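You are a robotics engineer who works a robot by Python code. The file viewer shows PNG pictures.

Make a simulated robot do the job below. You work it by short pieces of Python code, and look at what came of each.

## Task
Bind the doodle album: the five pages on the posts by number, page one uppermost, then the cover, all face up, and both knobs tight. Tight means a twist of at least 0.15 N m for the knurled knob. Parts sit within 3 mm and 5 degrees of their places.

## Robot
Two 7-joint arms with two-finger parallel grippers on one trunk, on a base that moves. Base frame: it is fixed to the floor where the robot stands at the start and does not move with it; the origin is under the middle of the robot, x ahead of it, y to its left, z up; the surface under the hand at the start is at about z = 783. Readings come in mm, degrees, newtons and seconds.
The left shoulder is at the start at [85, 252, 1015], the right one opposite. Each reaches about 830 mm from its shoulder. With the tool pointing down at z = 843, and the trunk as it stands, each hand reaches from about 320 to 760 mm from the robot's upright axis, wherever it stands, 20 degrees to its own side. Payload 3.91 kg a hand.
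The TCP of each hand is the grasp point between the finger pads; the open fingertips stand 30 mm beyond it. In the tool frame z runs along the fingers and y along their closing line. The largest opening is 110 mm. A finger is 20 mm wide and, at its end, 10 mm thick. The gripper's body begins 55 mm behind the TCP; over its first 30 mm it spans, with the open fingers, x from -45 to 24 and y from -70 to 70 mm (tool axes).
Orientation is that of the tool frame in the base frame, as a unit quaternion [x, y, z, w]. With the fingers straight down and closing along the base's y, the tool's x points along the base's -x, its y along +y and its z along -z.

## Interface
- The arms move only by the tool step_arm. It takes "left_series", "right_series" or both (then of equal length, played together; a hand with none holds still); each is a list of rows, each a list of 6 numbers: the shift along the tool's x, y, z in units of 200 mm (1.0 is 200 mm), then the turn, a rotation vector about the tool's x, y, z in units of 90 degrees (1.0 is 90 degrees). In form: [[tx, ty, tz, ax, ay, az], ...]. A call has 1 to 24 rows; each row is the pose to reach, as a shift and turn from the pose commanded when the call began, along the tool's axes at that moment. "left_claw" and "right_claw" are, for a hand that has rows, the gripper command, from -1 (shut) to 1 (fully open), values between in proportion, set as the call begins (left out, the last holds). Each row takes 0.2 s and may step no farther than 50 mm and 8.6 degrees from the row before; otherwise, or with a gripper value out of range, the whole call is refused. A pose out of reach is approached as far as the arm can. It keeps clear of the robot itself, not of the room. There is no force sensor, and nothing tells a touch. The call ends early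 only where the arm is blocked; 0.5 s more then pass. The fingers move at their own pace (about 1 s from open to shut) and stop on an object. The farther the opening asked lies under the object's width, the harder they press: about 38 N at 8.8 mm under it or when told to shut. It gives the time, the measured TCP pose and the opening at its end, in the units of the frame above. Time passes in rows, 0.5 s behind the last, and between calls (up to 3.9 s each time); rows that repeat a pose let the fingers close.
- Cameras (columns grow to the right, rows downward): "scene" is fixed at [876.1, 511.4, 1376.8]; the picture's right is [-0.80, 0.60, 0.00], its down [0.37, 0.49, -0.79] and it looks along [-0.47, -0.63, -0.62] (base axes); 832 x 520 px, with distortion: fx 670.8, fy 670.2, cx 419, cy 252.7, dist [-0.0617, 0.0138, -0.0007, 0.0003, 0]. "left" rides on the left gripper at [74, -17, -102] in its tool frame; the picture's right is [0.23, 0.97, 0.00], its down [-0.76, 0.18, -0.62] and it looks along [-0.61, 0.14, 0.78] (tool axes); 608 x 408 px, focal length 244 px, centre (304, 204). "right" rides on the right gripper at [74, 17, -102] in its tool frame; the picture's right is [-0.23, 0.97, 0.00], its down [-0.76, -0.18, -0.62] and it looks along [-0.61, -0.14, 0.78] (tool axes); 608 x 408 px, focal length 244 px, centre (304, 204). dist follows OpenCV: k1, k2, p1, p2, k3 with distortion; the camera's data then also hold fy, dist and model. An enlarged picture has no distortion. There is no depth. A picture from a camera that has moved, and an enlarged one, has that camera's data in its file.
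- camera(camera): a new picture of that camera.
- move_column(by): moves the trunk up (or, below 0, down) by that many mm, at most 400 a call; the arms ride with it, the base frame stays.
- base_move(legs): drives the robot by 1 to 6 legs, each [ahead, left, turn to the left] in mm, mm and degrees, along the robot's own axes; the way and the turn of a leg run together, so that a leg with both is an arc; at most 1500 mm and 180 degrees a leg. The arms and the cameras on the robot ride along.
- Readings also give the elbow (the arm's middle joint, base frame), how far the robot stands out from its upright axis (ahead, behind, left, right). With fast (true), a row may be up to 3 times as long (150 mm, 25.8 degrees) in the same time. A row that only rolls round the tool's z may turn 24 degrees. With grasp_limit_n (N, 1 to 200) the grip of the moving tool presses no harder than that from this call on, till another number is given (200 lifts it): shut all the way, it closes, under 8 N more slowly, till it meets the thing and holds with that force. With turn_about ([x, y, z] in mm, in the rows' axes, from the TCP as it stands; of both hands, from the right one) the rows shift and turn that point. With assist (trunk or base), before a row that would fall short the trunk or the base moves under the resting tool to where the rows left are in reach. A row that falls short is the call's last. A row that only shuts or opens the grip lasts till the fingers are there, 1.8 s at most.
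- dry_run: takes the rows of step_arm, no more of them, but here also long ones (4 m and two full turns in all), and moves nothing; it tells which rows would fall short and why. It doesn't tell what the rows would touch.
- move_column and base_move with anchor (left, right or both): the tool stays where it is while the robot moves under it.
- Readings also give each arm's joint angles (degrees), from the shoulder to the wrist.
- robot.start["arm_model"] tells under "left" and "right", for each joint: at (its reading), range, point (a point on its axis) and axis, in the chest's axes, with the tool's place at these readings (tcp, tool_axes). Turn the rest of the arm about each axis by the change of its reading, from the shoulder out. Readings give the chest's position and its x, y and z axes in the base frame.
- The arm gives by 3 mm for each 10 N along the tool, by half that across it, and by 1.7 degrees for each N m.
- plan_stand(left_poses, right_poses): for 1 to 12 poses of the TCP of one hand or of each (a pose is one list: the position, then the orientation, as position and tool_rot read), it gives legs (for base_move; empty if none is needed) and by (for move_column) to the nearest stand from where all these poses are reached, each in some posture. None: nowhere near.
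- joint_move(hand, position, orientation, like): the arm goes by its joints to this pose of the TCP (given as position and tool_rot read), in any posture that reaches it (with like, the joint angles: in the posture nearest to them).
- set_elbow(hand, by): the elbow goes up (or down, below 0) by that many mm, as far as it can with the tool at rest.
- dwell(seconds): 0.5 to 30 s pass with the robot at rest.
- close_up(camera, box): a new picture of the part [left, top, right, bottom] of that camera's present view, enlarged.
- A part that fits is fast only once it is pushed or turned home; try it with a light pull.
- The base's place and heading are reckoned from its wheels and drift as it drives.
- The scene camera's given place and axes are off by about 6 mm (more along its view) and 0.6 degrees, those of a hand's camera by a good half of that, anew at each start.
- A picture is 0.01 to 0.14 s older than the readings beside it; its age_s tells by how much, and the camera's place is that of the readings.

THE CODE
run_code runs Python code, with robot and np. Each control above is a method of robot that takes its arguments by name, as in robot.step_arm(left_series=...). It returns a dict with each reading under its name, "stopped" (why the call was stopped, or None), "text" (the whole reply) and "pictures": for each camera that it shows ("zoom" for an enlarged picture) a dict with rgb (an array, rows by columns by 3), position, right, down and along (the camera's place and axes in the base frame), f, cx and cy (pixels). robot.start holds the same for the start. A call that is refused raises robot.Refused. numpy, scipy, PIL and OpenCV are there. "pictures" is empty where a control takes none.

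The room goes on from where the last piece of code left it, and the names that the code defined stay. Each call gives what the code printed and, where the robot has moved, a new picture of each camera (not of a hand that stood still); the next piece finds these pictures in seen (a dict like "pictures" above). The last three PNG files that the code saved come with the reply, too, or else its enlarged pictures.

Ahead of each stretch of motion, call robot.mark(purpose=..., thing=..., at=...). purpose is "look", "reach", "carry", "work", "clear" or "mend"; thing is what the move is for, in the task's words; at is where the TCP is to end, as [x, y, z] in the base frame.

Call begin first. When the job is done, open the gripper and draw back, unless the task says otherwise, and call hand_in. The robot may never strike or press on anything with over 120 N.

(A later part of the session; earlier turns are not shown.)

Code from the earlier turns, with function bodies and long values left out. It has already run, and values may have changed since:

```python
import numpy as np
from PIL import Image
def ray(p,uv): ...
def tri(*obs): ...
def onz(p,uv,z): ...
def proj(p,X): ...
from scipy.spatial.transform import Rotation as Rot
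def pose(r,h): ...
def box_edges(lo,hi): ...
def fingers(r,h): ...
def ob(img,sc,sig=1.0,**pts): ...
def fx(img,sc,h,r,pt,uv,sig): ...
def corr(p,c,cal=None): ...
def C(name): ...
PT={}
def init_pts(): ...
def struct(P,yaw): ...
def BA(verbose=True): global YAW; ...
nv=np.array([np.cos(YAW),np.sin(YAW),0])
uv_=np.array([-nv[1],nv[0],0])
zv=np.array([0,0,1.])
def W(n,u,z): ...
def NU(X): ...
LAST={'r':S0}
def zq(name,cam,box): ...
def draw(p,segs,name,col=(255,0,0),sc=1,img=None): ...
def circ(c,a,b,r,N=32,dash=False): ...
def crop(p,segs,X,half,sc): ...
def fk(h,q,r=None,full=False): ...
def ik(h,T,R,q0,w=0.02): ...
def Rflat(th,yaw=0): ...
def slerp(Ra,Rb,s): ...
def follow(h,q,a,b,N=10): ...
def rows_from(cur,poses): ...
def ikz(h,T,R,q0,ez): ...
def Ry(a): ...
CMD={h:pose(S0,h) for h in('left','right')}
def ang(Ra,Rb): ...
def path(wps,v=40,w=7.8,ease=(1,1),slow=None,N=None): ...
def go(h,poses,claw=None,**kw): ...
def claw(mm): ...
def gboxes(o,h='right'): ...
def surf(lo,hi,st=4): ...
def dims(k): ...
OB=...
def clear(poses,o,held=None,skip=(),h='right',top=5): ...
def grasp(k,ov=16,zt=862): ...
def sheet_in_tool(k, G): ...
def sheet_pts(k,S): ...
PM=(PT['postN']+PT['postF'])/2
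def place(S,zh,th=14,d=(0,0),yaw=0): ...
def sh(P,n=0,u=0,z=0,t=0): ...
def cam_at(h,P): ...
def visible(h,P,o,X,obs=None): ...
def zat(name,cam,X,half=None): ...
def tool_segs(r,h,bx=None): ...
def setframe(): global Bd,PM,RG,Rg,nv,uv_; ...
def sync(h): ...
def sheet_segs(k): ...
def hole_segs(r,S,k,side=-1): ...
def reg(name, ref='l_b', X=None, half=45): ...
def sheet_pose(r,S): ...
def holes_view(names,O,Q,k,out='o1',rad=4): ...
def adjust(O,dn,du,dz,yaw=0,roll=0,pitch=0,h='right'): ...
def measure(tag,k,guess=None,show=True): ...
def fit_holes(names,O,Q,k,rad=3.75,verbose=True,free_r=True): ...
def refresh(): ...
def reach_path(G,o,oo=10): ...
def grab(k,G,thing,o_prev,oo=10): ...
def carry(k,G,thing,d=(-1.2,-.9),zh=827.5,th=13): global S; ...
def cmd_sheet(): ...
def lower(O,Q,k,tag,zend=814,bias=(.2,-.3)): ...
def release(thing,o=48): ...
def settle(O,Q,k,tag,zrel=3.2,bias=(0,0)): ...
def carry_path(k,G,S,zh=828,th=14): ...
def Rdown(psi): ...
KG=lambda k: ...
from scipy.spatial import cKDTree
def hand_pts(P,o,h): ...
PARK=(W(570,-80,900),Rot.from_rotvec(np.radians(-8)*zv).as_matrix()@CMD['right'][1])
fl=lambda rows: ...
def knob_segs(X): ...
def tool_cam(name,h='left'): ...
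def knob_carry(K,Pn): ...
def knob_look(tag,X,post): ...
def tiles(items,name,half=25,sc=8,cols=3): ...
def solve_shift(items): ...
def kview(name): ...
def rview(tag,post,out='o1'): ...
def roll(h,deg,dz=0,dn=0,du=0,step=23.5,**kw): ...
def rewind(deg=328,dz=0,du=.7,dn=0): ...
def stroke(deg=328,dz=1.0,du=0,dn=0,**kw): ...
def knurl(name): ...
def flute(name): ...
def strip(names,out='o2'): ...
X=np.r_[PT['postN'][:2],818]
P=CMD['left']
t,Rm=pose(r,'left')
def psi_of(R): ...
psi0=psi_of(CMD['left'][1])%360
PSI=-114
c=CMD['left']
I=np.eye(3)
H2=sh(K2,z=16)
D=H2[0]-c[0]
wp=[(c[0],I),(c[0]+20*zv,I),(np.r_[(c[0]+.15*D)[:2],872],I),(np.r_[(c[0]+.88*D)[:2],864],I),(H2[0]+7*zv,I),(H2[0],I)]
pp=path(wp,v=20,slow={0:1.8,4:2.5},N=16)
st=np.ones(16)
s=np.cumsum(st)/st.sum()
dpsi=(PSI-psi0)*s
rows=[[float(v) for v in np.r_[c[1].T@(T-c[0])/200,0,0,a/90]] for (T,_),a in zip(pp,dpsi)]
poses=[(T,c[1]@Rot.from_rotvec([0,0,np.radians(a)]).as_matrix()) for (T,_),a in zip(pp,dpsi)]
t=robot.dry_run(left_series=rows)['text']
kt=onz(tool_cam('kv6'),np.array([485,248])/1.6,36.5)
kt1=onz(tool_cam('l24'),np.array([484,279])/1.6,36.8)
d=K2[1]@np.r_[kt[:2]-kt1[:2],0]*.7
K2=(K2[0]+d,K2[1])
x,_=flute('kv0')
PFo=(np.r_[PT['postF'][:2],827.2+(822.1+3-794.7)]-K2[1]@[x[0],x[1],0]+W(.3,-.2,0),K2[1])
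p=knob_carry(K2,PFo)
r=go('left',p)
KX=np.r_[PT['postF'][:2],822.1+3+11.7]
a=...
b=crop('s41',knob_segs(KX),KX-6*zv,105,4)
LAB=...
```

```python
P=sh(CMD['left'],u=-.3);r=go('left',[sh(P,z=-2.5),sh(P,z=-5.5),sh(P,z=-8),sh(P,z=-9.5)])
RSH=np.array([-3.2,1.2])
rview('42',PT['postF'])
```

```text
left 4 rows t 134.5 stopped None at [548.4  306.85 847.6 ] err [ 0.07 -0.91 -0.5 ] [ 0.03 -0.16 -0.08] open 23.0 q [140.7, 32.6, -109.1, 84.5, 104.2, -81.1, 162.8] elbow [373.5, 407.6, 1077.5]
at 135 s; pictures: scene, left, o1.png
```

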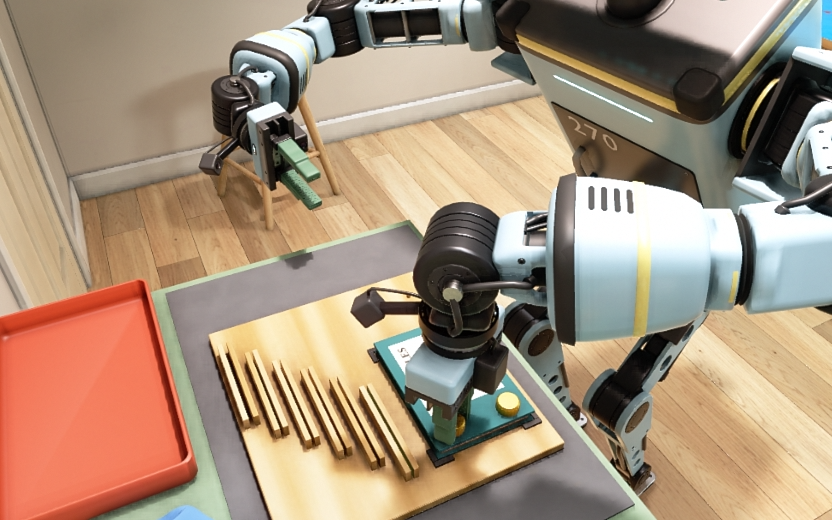

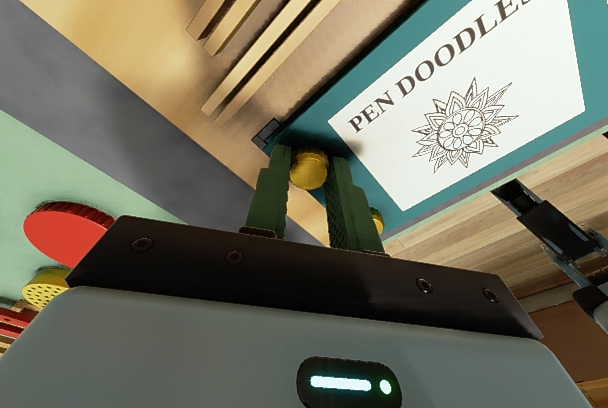

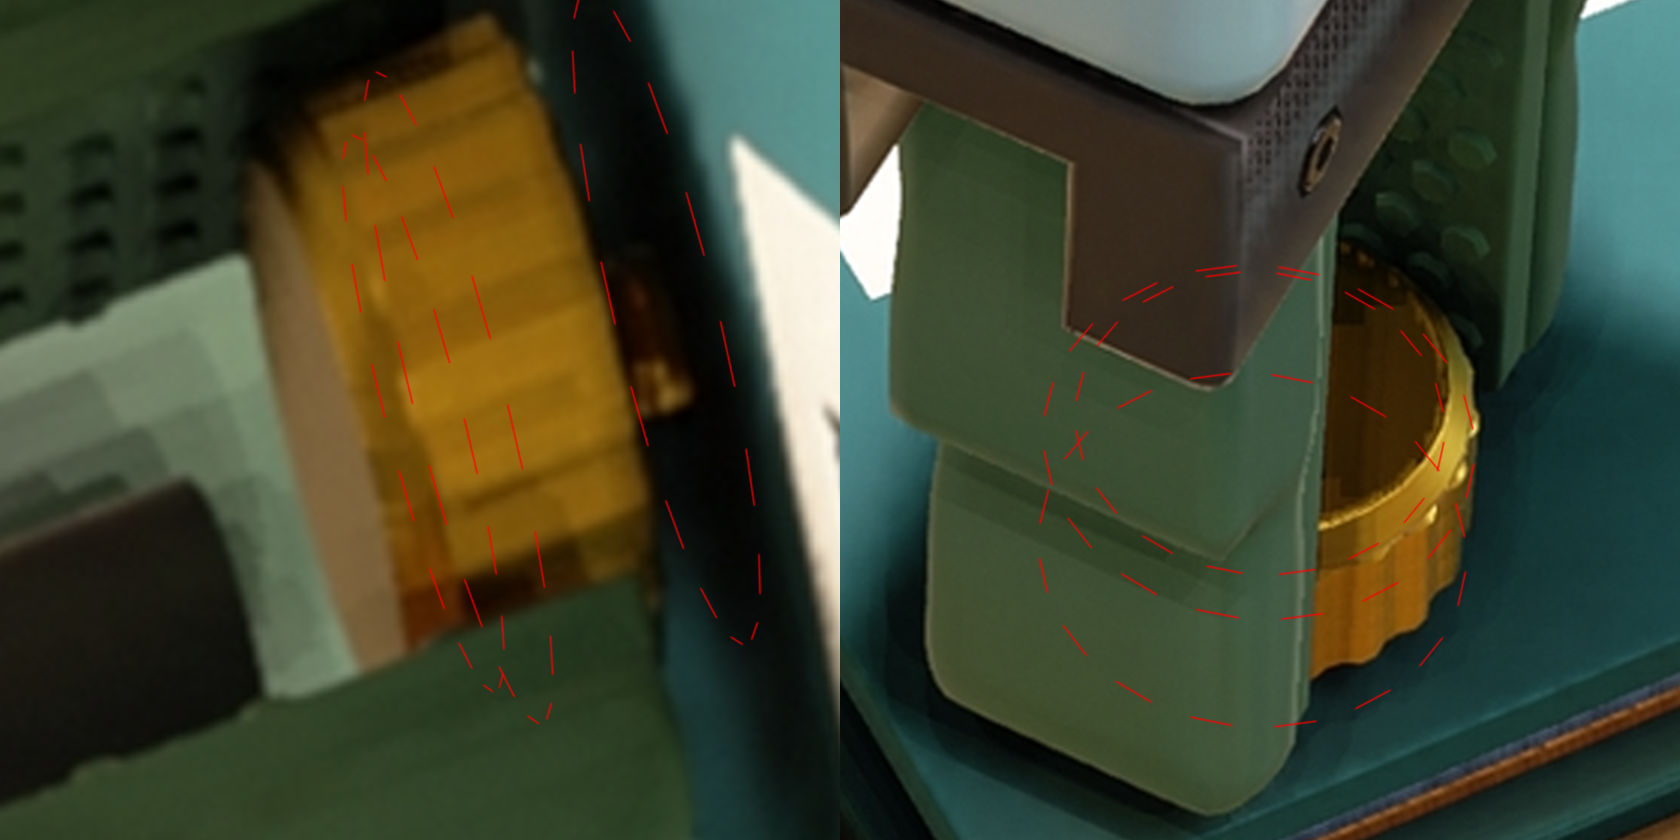

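```python
robot.mark(purpose='work',thing='second knob',at=[float(v) for v in CMD['left'][0]])
t=robot.dry_run(left_series=[[0,0,0,0,0,a/90] for a in(60,120,180,240,300,329,240,120,0,-4)])['text'];print(t);assert 'every row' in t
kview('kv0');r=roll('left',329,.3,-.3,0);kview('kv1')
r=rewind(333,.3,.5)
go('left',[CMD['left']],-1);kview('kv2')
r=roll('left',333,.95,0,-.4);kview('kv3');strip(['kv0','kv1','kv2','kv3'])
r=rewind(333,-.5,.4)
rview('43',PT['postF'])
```

```text
every row is in reach
left 15 rows t 137.9 stopped None at [547.94 308.7  847.8 ] err [-0.09  0.94 -0.  ] [ 0.11 -0.03  0.02] open 23.1 q [130.7, 34.3, -94.7, 84.5, 94.8, -88.9, -165.1]
left 1 rows t 138.5 stopped None at [547.84 308.68 847.7 ] err [-0.19  0.92 -0.1 ] [ 0.11 -0.03  0.17] open 33.1 q [130.7, 34.3, -94.7, 84.5, 94.8, -88.9, -165.2] elbow [376.2, 414.6, 1040.6]
left 16 rows t 142.2 stopped None at [548.04 308.72 846.3 ] err [ 0.01  0.46 -1.2 ] [-0.1   0.06 -0.15] open 33.1 q [142.2, 32.5, -110.9, 84.7, 105.5, -80.1, 166.4]
left 1 rows t 142.7 stopped None at [547.78 308.47 846.3 ] err [-0.25  0.21 -1.2 ] [-0.26  0.02 -0.15] open 23.5 q [142.1, 32.5, -110.8, 84.7, 105.5, -80.1, 166.4] elbow [374.1, 407.2, 1081.5]
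left 16 rows t 146.3 stopped None at [546.83 307.57 844.7 ] err [-1.19 -0.29 -1.85] [-0.11  0.03  0.28] open 23.4 q [130.6, 34.5, -93.7, 84.8, 94.4, -89.7, -165.1]
kv0 [-0.14  0.17 10.91]
kv1 [-0.09  0.06 10.95]
kv2 [-0.31  0.23 11.02]
kv3 [-0.27  0.25 11.04]
left 1 rows t 146.9 stopped None at [546.83 307.57 844.7 ] err [-1.19 -0.29 -1.85] [0.03 0.11 0.28] open 33.3 q [130.6, 34.5, -93.7, 84.8, 94.4, -89.7, -165.2] elbow [376.6, 418.0, 1031.9]
left 16 rows t 150.5 stopped None at [548.02 308.82 844.8 ] err [-0.01  0.56 -2.25] [-0.26  0.02 -0.15] open 33.3 q [142.4, 32.5, -110.5, 84.7, 105.6, -80.5, 166.3]
at 150 s; pictures: scene, left, o2.png, o1.png
```

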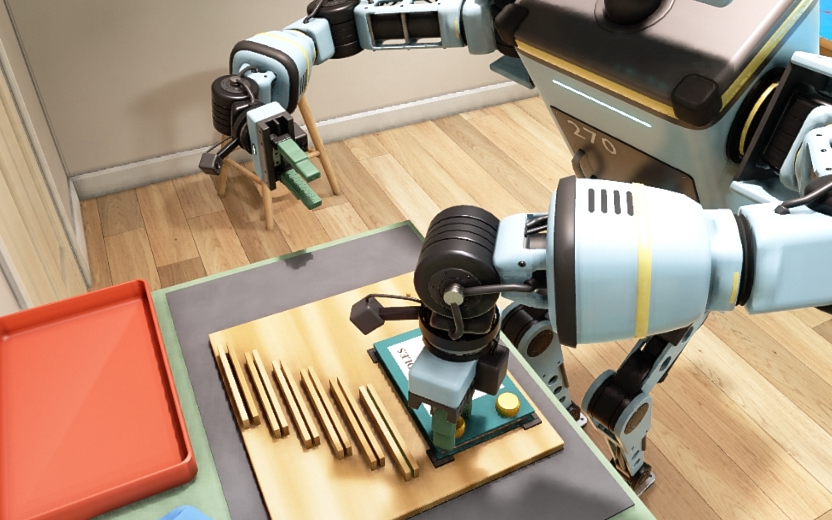

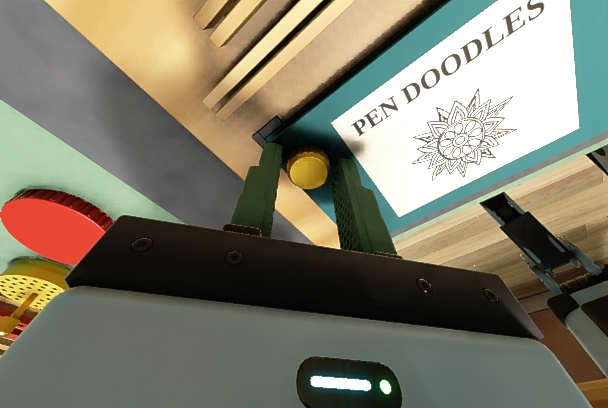

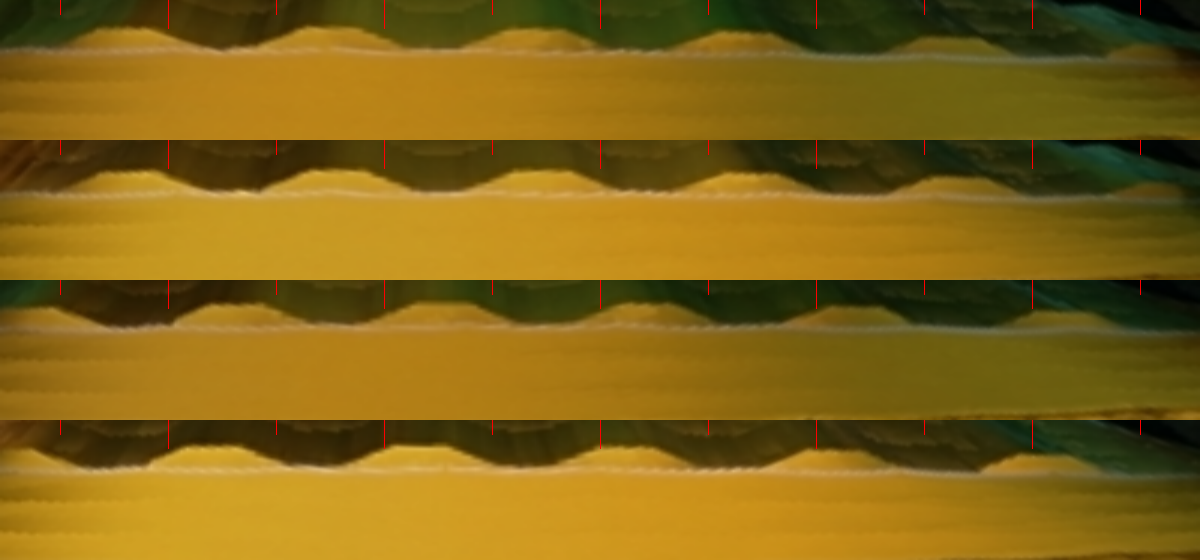

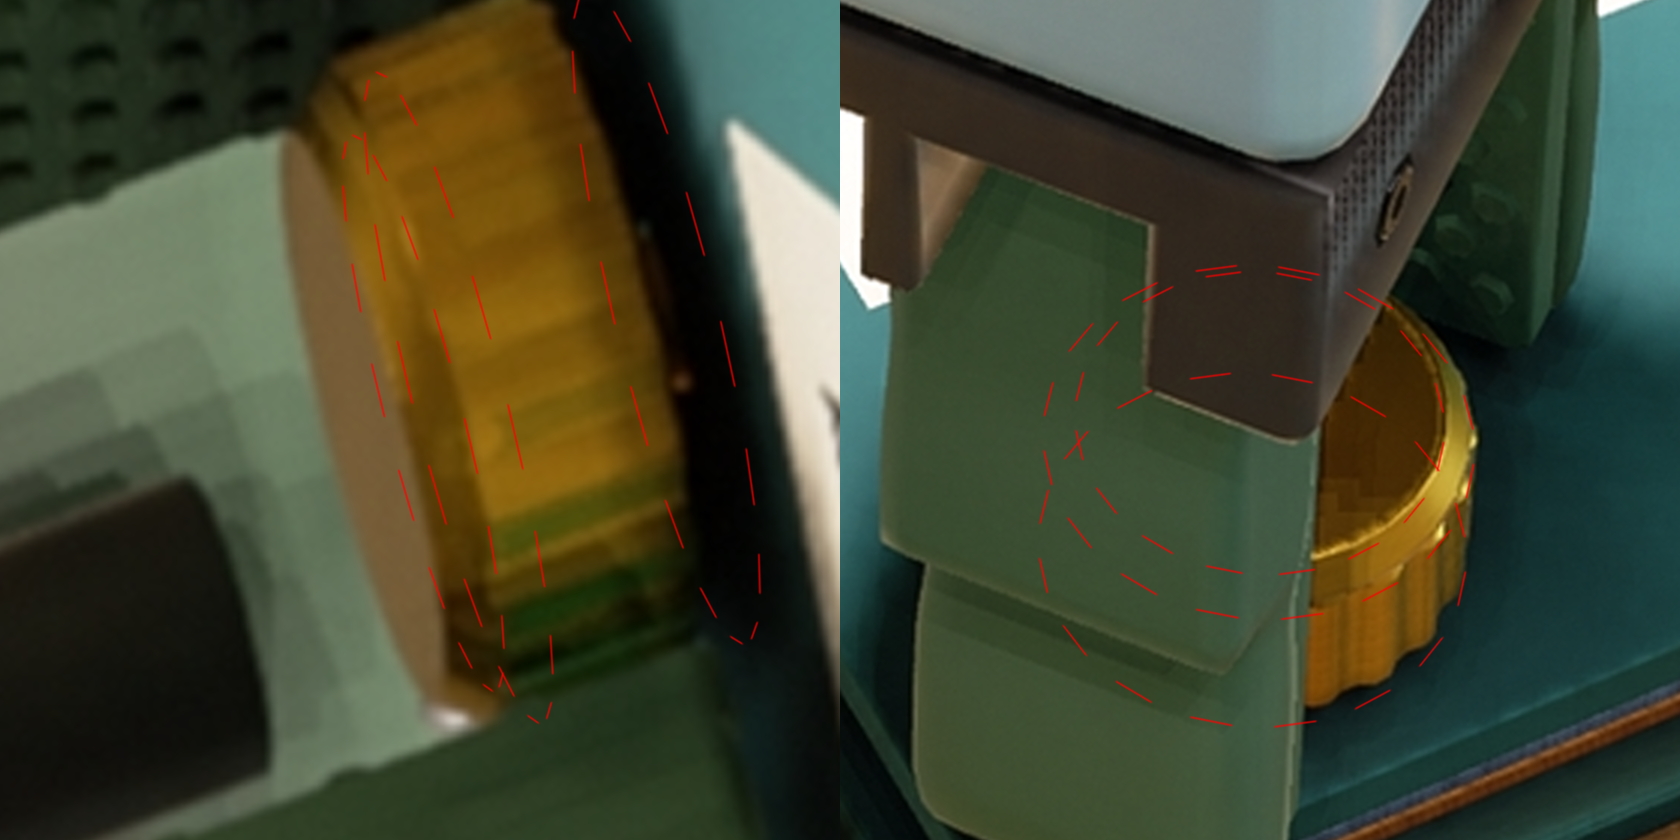

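```python
go('left',[CMD['left']],-1);kview('kv0')
r=roll('left',333,.95,0,-.4);kview('kv1')
r=rewind(333,-.3,.4)
go('left',[CMD['left']],-1);kview('kv2')
r=roll('left',333,.95,0,-.4);kview('kv3');strip(['kv0','kv1','kv2','kv3'])
r=rewind(333,-.3,.4)
rview('44',PT['postF'])
```

```text
left 1 rows t 151.0 stopped None at [548.13 308.74 844.5 ] err [ 0.11  0.48 -2.55] [-0.31 -0.08 -0.15] open 23.5 q [142.4, 32.5, -110.5, 84.7, 105.5, -80.6, 166.4] elbow [373.2, 406.7, 1077.5]
left 16 rows t 154.7 stopped None at [548.29 308.46 844.2 ] err [ 0.26  0.6  -1.9 ] [-0.22  0.07  0.38] open 23.5 q [130.2, 34.4, -93.4, 84.6, 94.3, -89.9, -165.3]
left 1 rows t 155.2 stopped None at [548.37 308.58 844.3 ] err [ 0.34  0.72 -1.8 ] [-0.14 -0.07  0.17] open 32.8 q [130.2, 34.4, -93.4, 84.6, 94.3, -89.9, -165.1] elbow [376.8, 416.5, 1033.7]
left 16 rows t 158.9 stopped None at [547.23 308.67 845.8 ] err [-0.8   0.41 -0.6 ] [-0.31 -0.08  0.01] open 32.8 q [140.8, 32.7, -109.5, 84.6, 104.4, -80.8, 166.5]
left 1 rows t 159.4 stopped None at [547.31 308.78 845.5 ] err [-0.72  0.52 -0.9 ] [-0.31 -0.08  0.01] open 22.8 q [140.8, 32.7, -109.5, 84.5, 104.3, -80.8, 166.5] elbow [377.3, 408.5, 1079.2]
left 16 rows t 163.1 stopped None at [547.72 308.76 845.2 ] err [-0.3   0.9  -0.25] [-0.11  0.03  0.28] open 22.8 q [132.7, 34.5, -95.5, 85.0, 96.1, -89.1, -165.1]
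kv0 [-0.08  0.14 11.  ]
kv1 [-0.    0.17 11.  ]
kv2 [ 0.55 -0.   10.85]
kv3 [ 0.57  0.04 10.93]
left 1 rows t 163.6 stopped None at [547.76 308.56 845.2 ] err [-0.27  0.7  -0.25] [-0.11  0.03  0.28] open 33.0 q [132.7, 34.5, -95.5, 85.0, 96.1, -89.1, -165.1] elbow [374.4, 416.0, 1034.9]
left 16 rows t 167.3 stopped None at [548.19 308.44 844.  ] err [ 0.16  0.18 -1.75] [-0.12 -0.2   0.26] open 33.0 q [141.2, 32.5, -109.7, 84.7, 104.4, -80.7, 166.5]
at 167 s; pictures: scene, o2.png, o1.png
```

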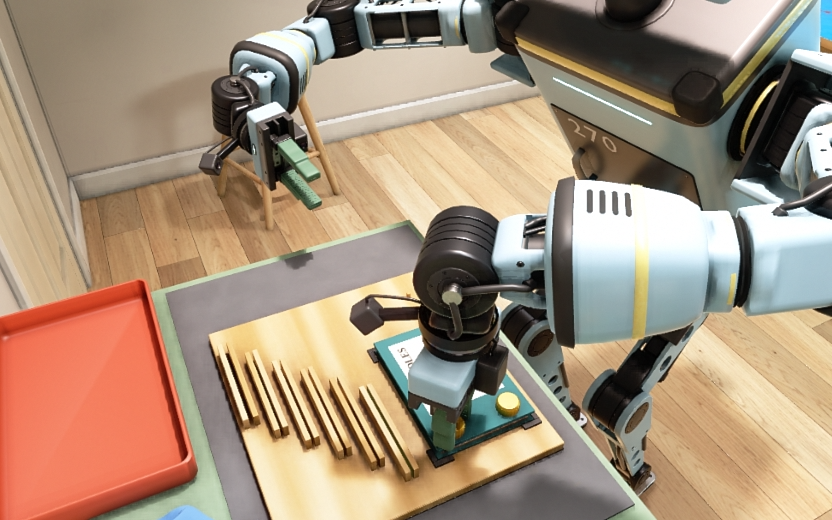

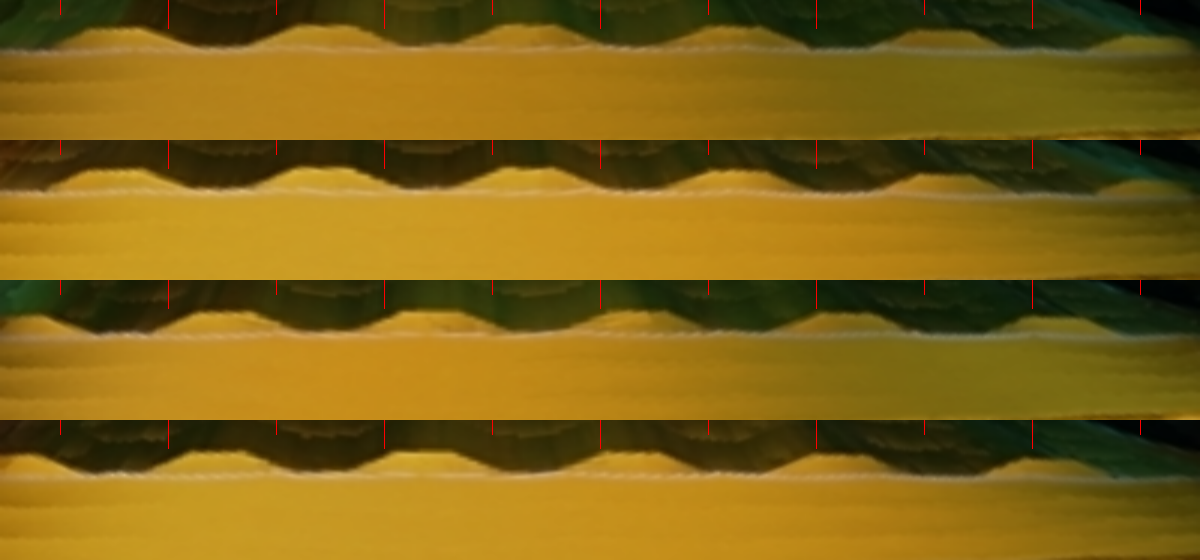

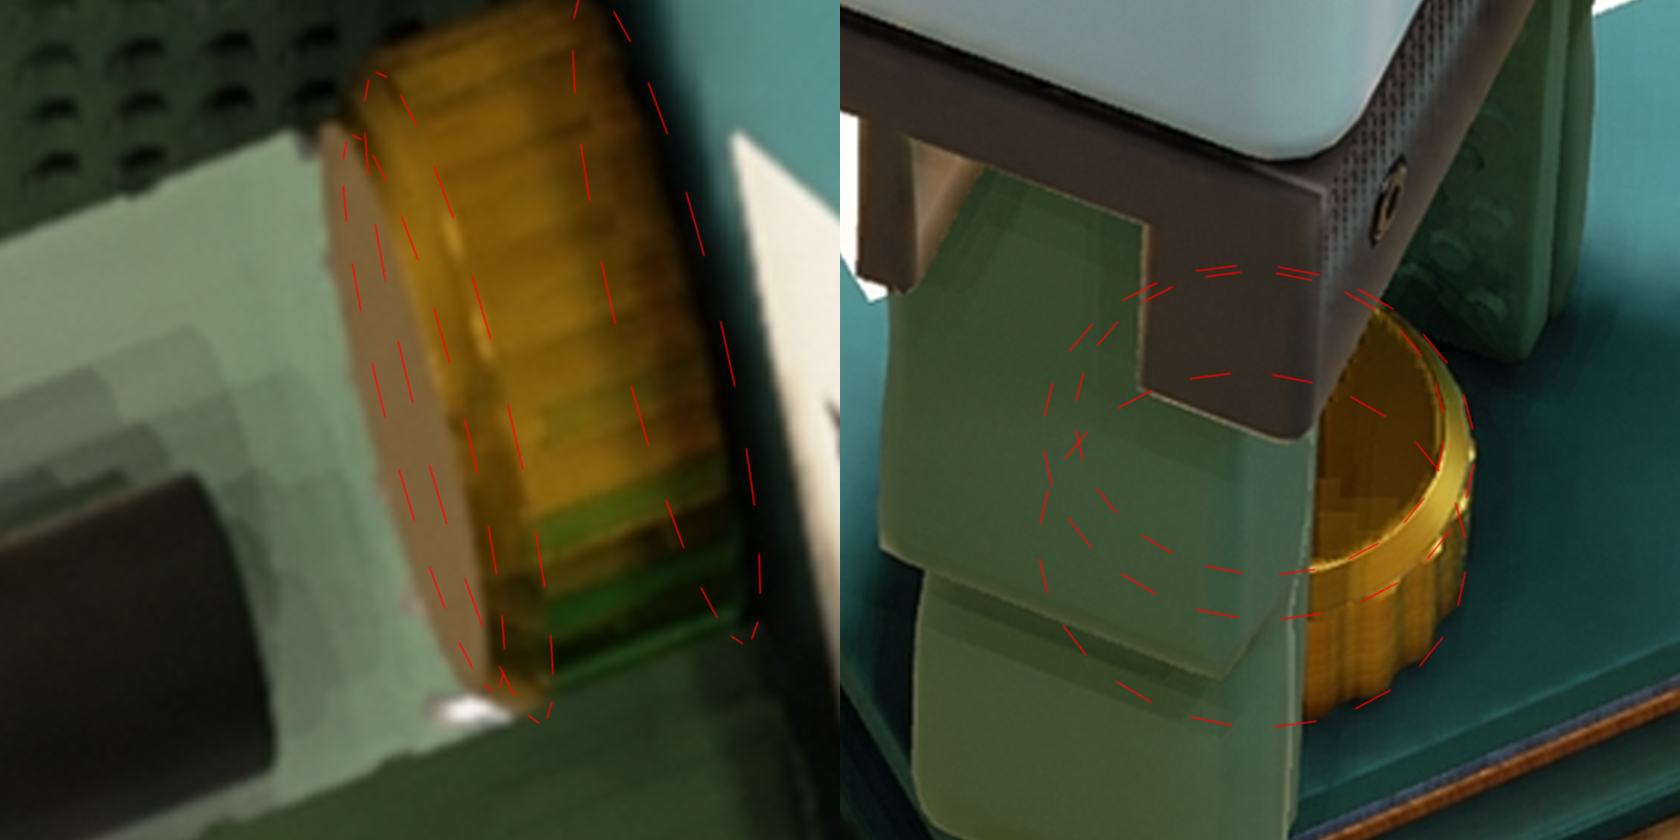

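```python
go('left',[CMD['left']],-1);kview('kv0')
r=roll('left',306,.75,0,-.4);kview('kv1');zat('s45','scene',PT['postF'])
r=roll('left',27,0,step=14);kview('kv2');strip(['kv0','kv1','kv2'])
rview('46',PT['postF'])
```

```text
left 1 rows t 167.8 stopped None at [548.19 308.44 844.2 ] err [ 0.16  0.18 -1.55] [-0.02 -0.26  0.1 ] open 23.9 q [141.2, 32.6, -109.7, 84.7, 104.4, -80.7, 166.5] elbow [372.7, 404.3, 1075.8]
left 15 rows t 171.2 stopped None at [547.04 307.   844.8 ] err [-0.98 -0.86 -0.2 ] [ 0.23 -0.02 -0.32] open 23.2 q [133.1, 34.4, -96.3, 85.3, 96.2, -88.6, -137.3]
left 3 rows t 172.1 stopped None at [546.39 308.81 844.4 ] err [-1.64  0.95 -0.6 ] [-0.14 -0.07 -0.2 ] open 23.7 q [132.4, 34.6, -95.5, 85.0, 95.9, -88.8, -164.7]
kv0 [-0.04  0.13 10.98]
kv1 [ 1.24  0.11 10.84]
kv2 [ 0.89  0.1  10.94]
at 172 s; pictures: scene, left, o2.png, o1.png
```

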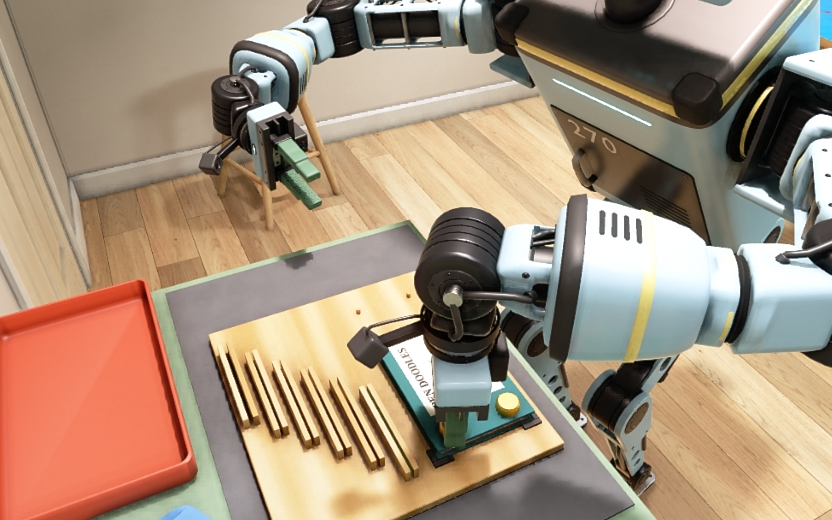

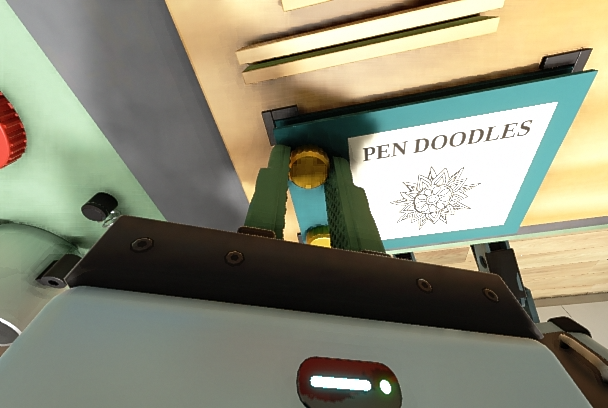

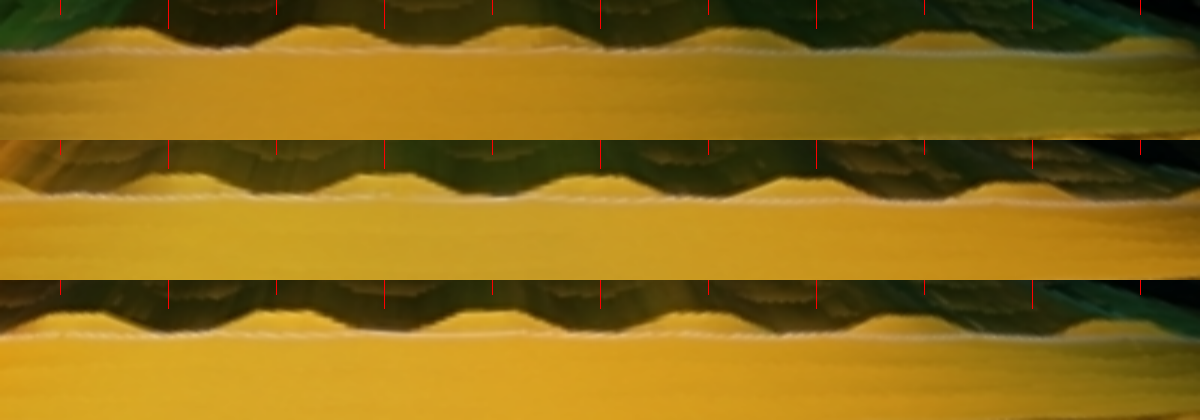

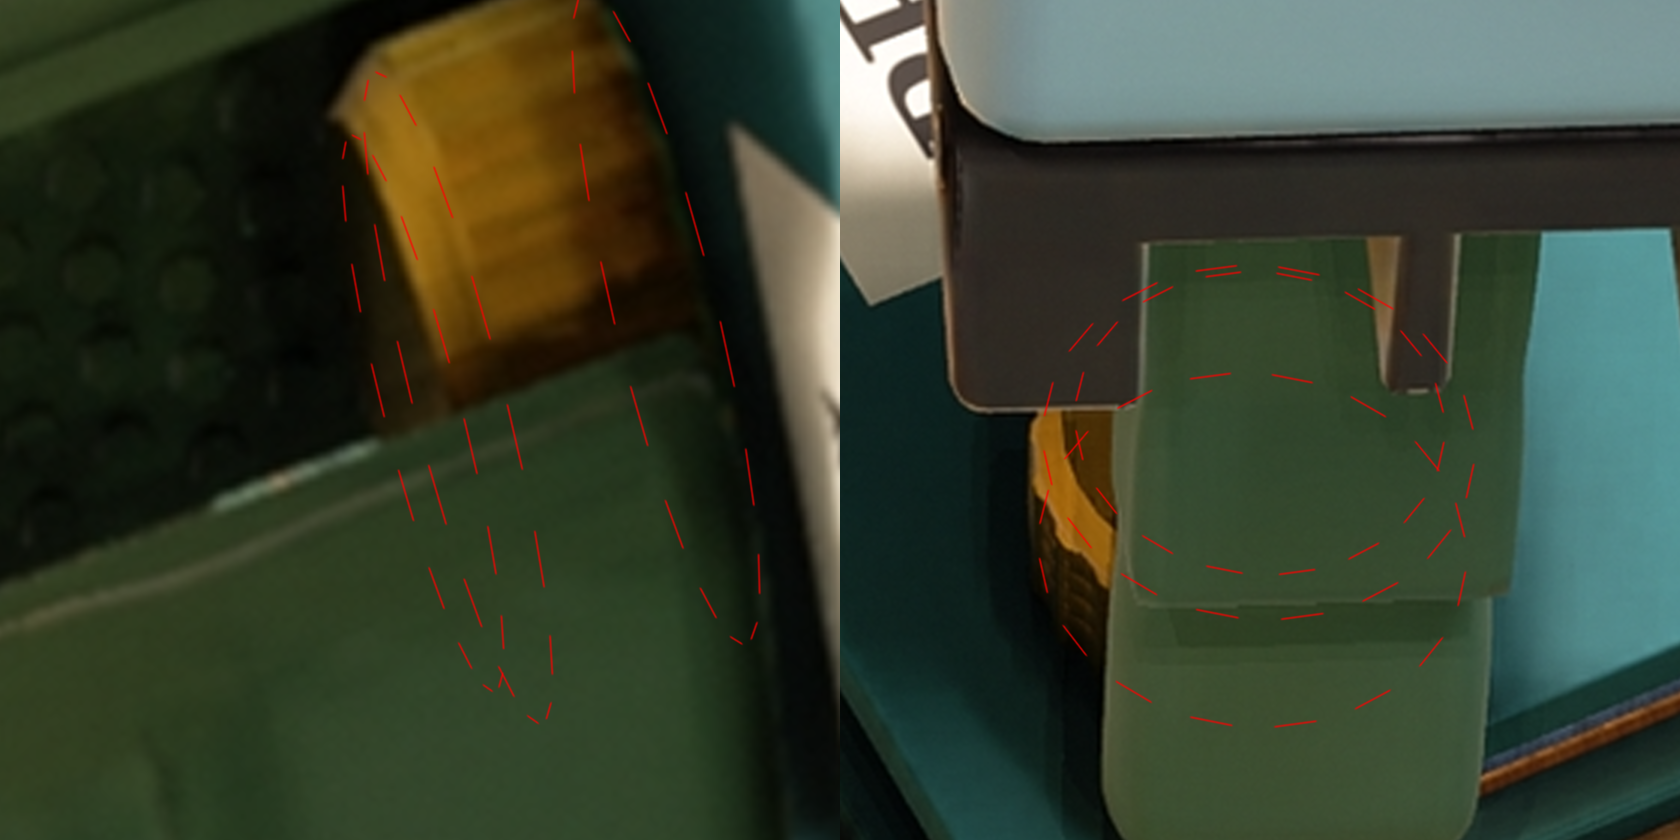

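```python
c=CMD['left'];end=(c[0]+W(-90,20,150),c[1])
p=[c]+path([c,sh(c,z=35),end],v=38,slow={0:2})
print(robot.dry_run(left_series=rows_from(c,p))['text'])
robot.mark(purpose='clear',thing='second knob',at=[float(v) for v in end[0]])
go('left',[c],claw(40))
r=go('left',p[1:],1)
sg=knob_segs(np.r_[PT['postN'][:2],823.9])+knob_segs(np.r_[PT['postF'][:2],823.9])+[(W(*a),W(*b)) for a,b in box_edges([457.4,160.1,808.2],[571.8,324.6,812.2])]
zat('s47','scene',PM-6*zv);draw('s47',sg,'o1',sc=1.5)
zq('s48','scene',[340,285,570,480]);draw('s48',[],'o2',sc=1.3)
zat('r48','right',W(515,220,808),60);im=draw('r48',[],None,sc=2);Image.fromarray(np.ascontiguousarray(np.rot90(im,-1))).save('o3.png')
```

```text
every row is in reach
left 1 rows t 172.7 stopped None at [546.41 308.71 844.4 ] err [-1.62  0.85 -0.6 ] [-0.14 -0.07 -0.09] open 39.4 q [132.4, 34.6, -95.5, 85.1, 95.9, -88.8, -164.7] elbow [373.1, 416.1, 1035.9]
left 8 rows t 174.8 stopped None at [456.74 327.97 994.  ] err [-1.29  0.11 -1.  ] [-0.22  0.07 -0.09] open 109.7 q [145.8, 45.3, -86.8, 99.3, 107.6, -104.7, -158.0] elbow [324.2, 467.0, 1094.2]
at 175 s; pictures: scene, left, o1.png, o2.png, o3.png
```

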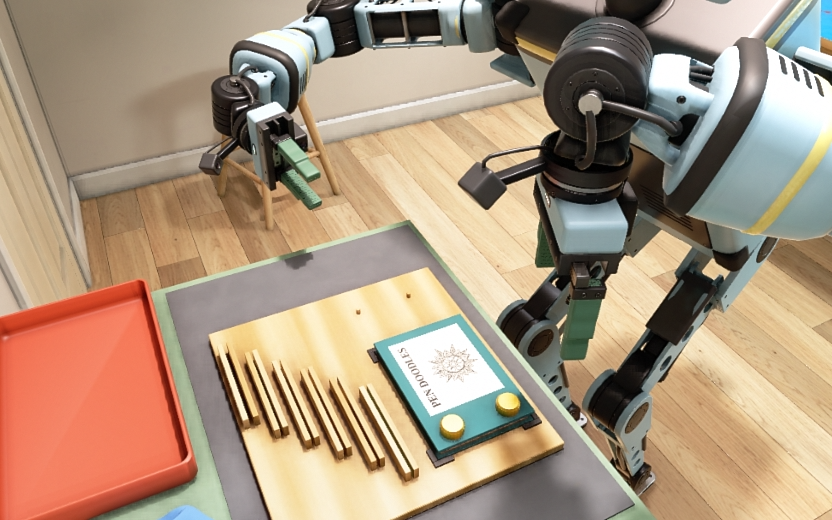

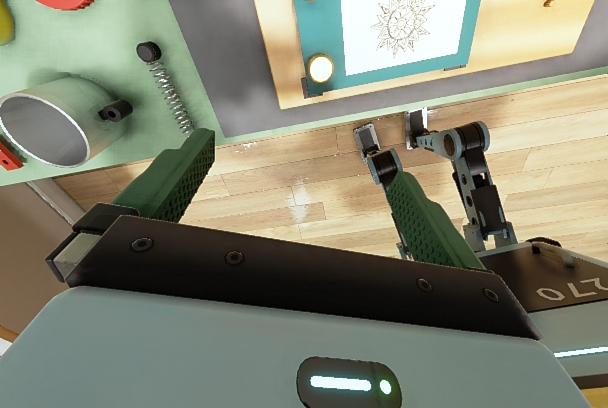

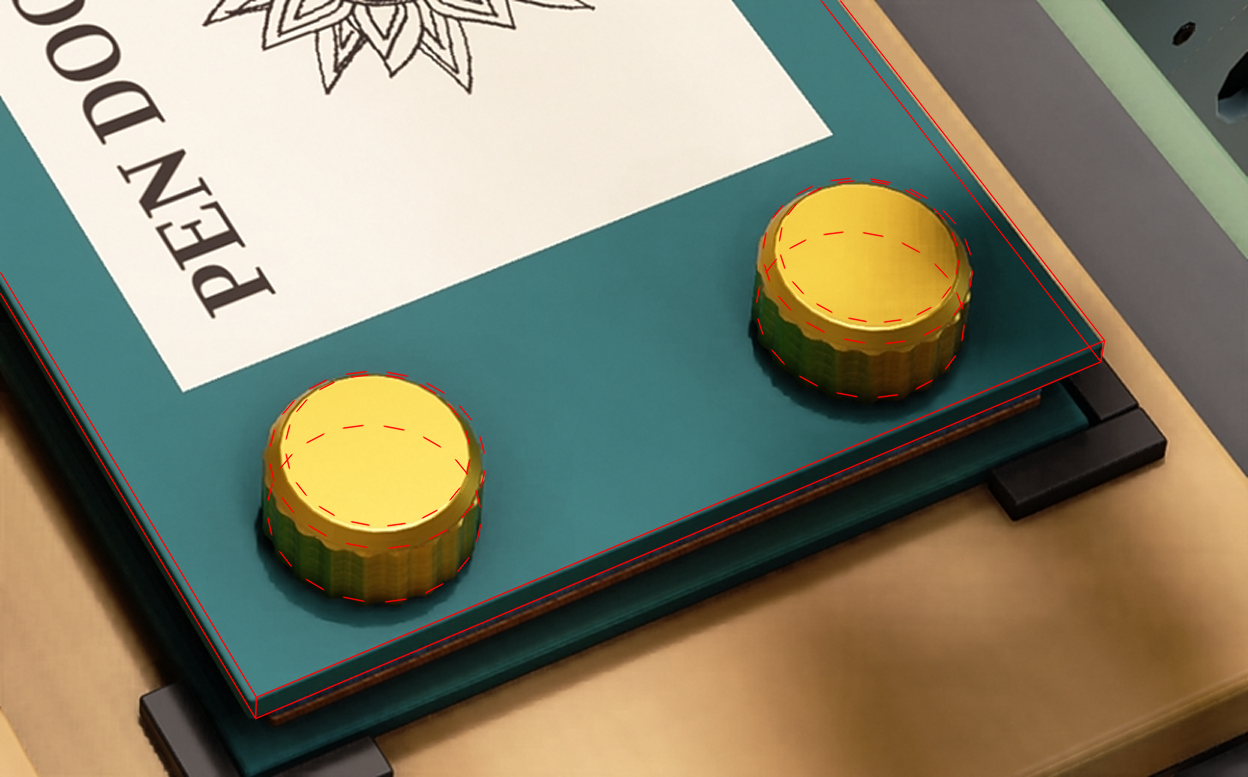

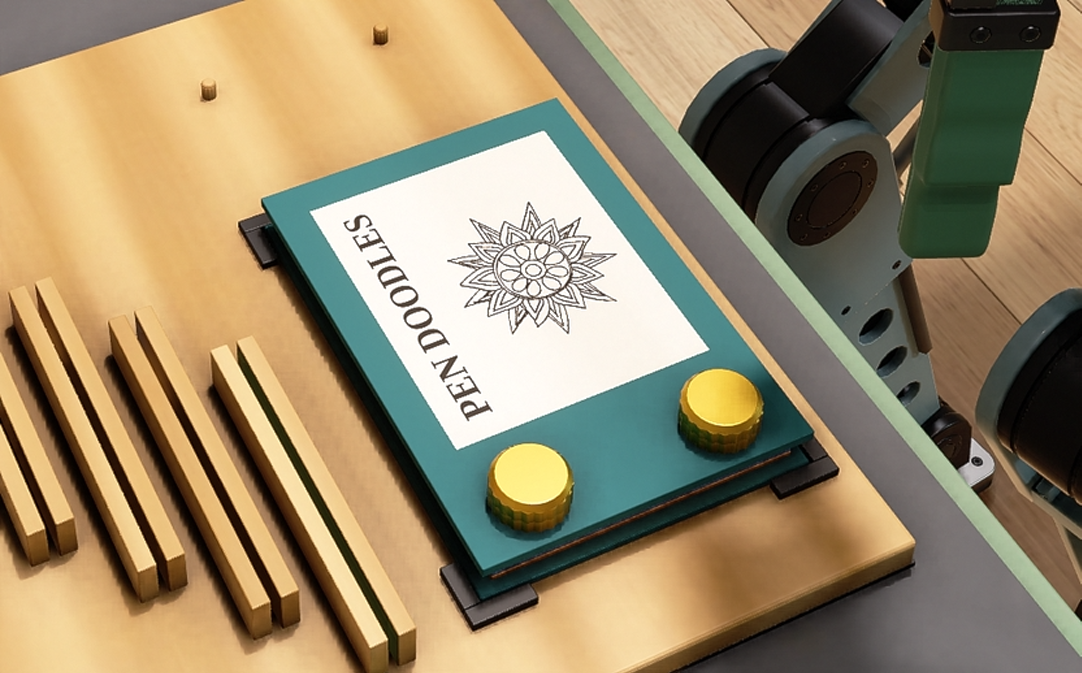

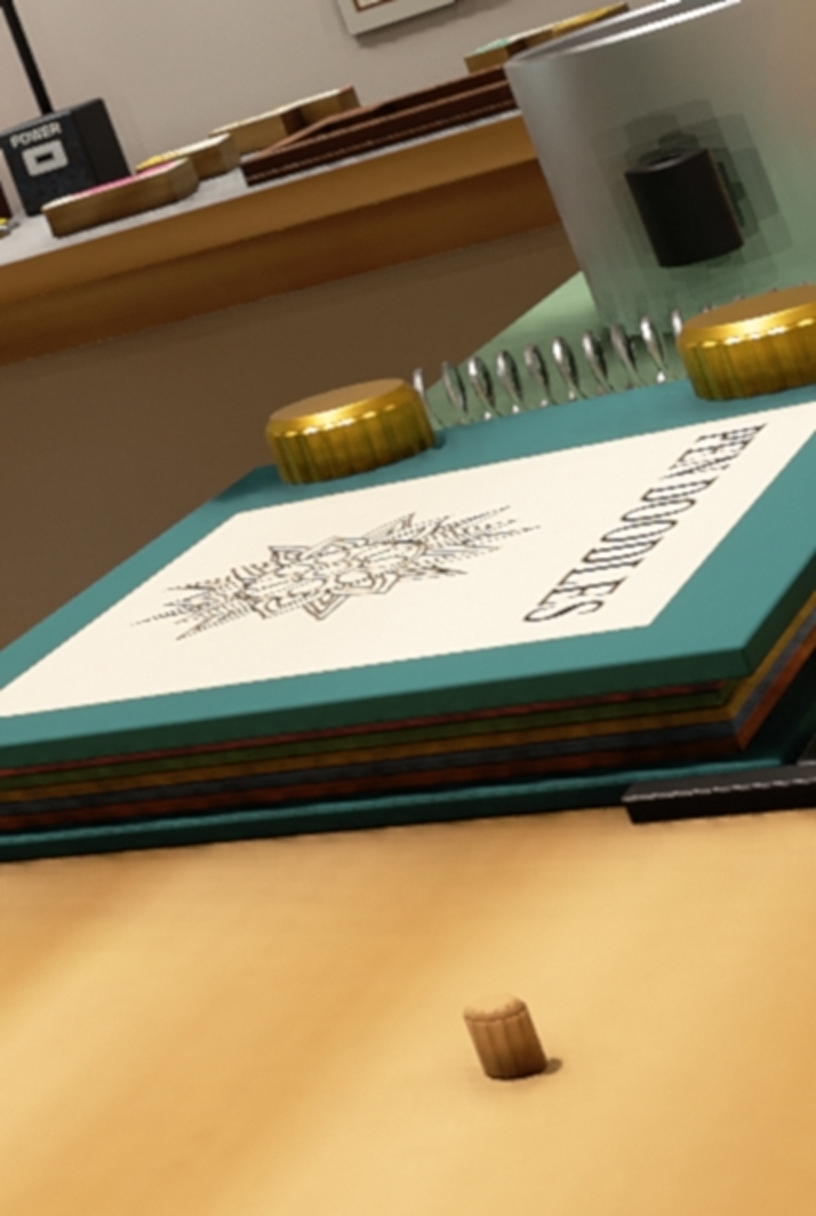

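Request:
hand_in()

```text
Handed in.
```

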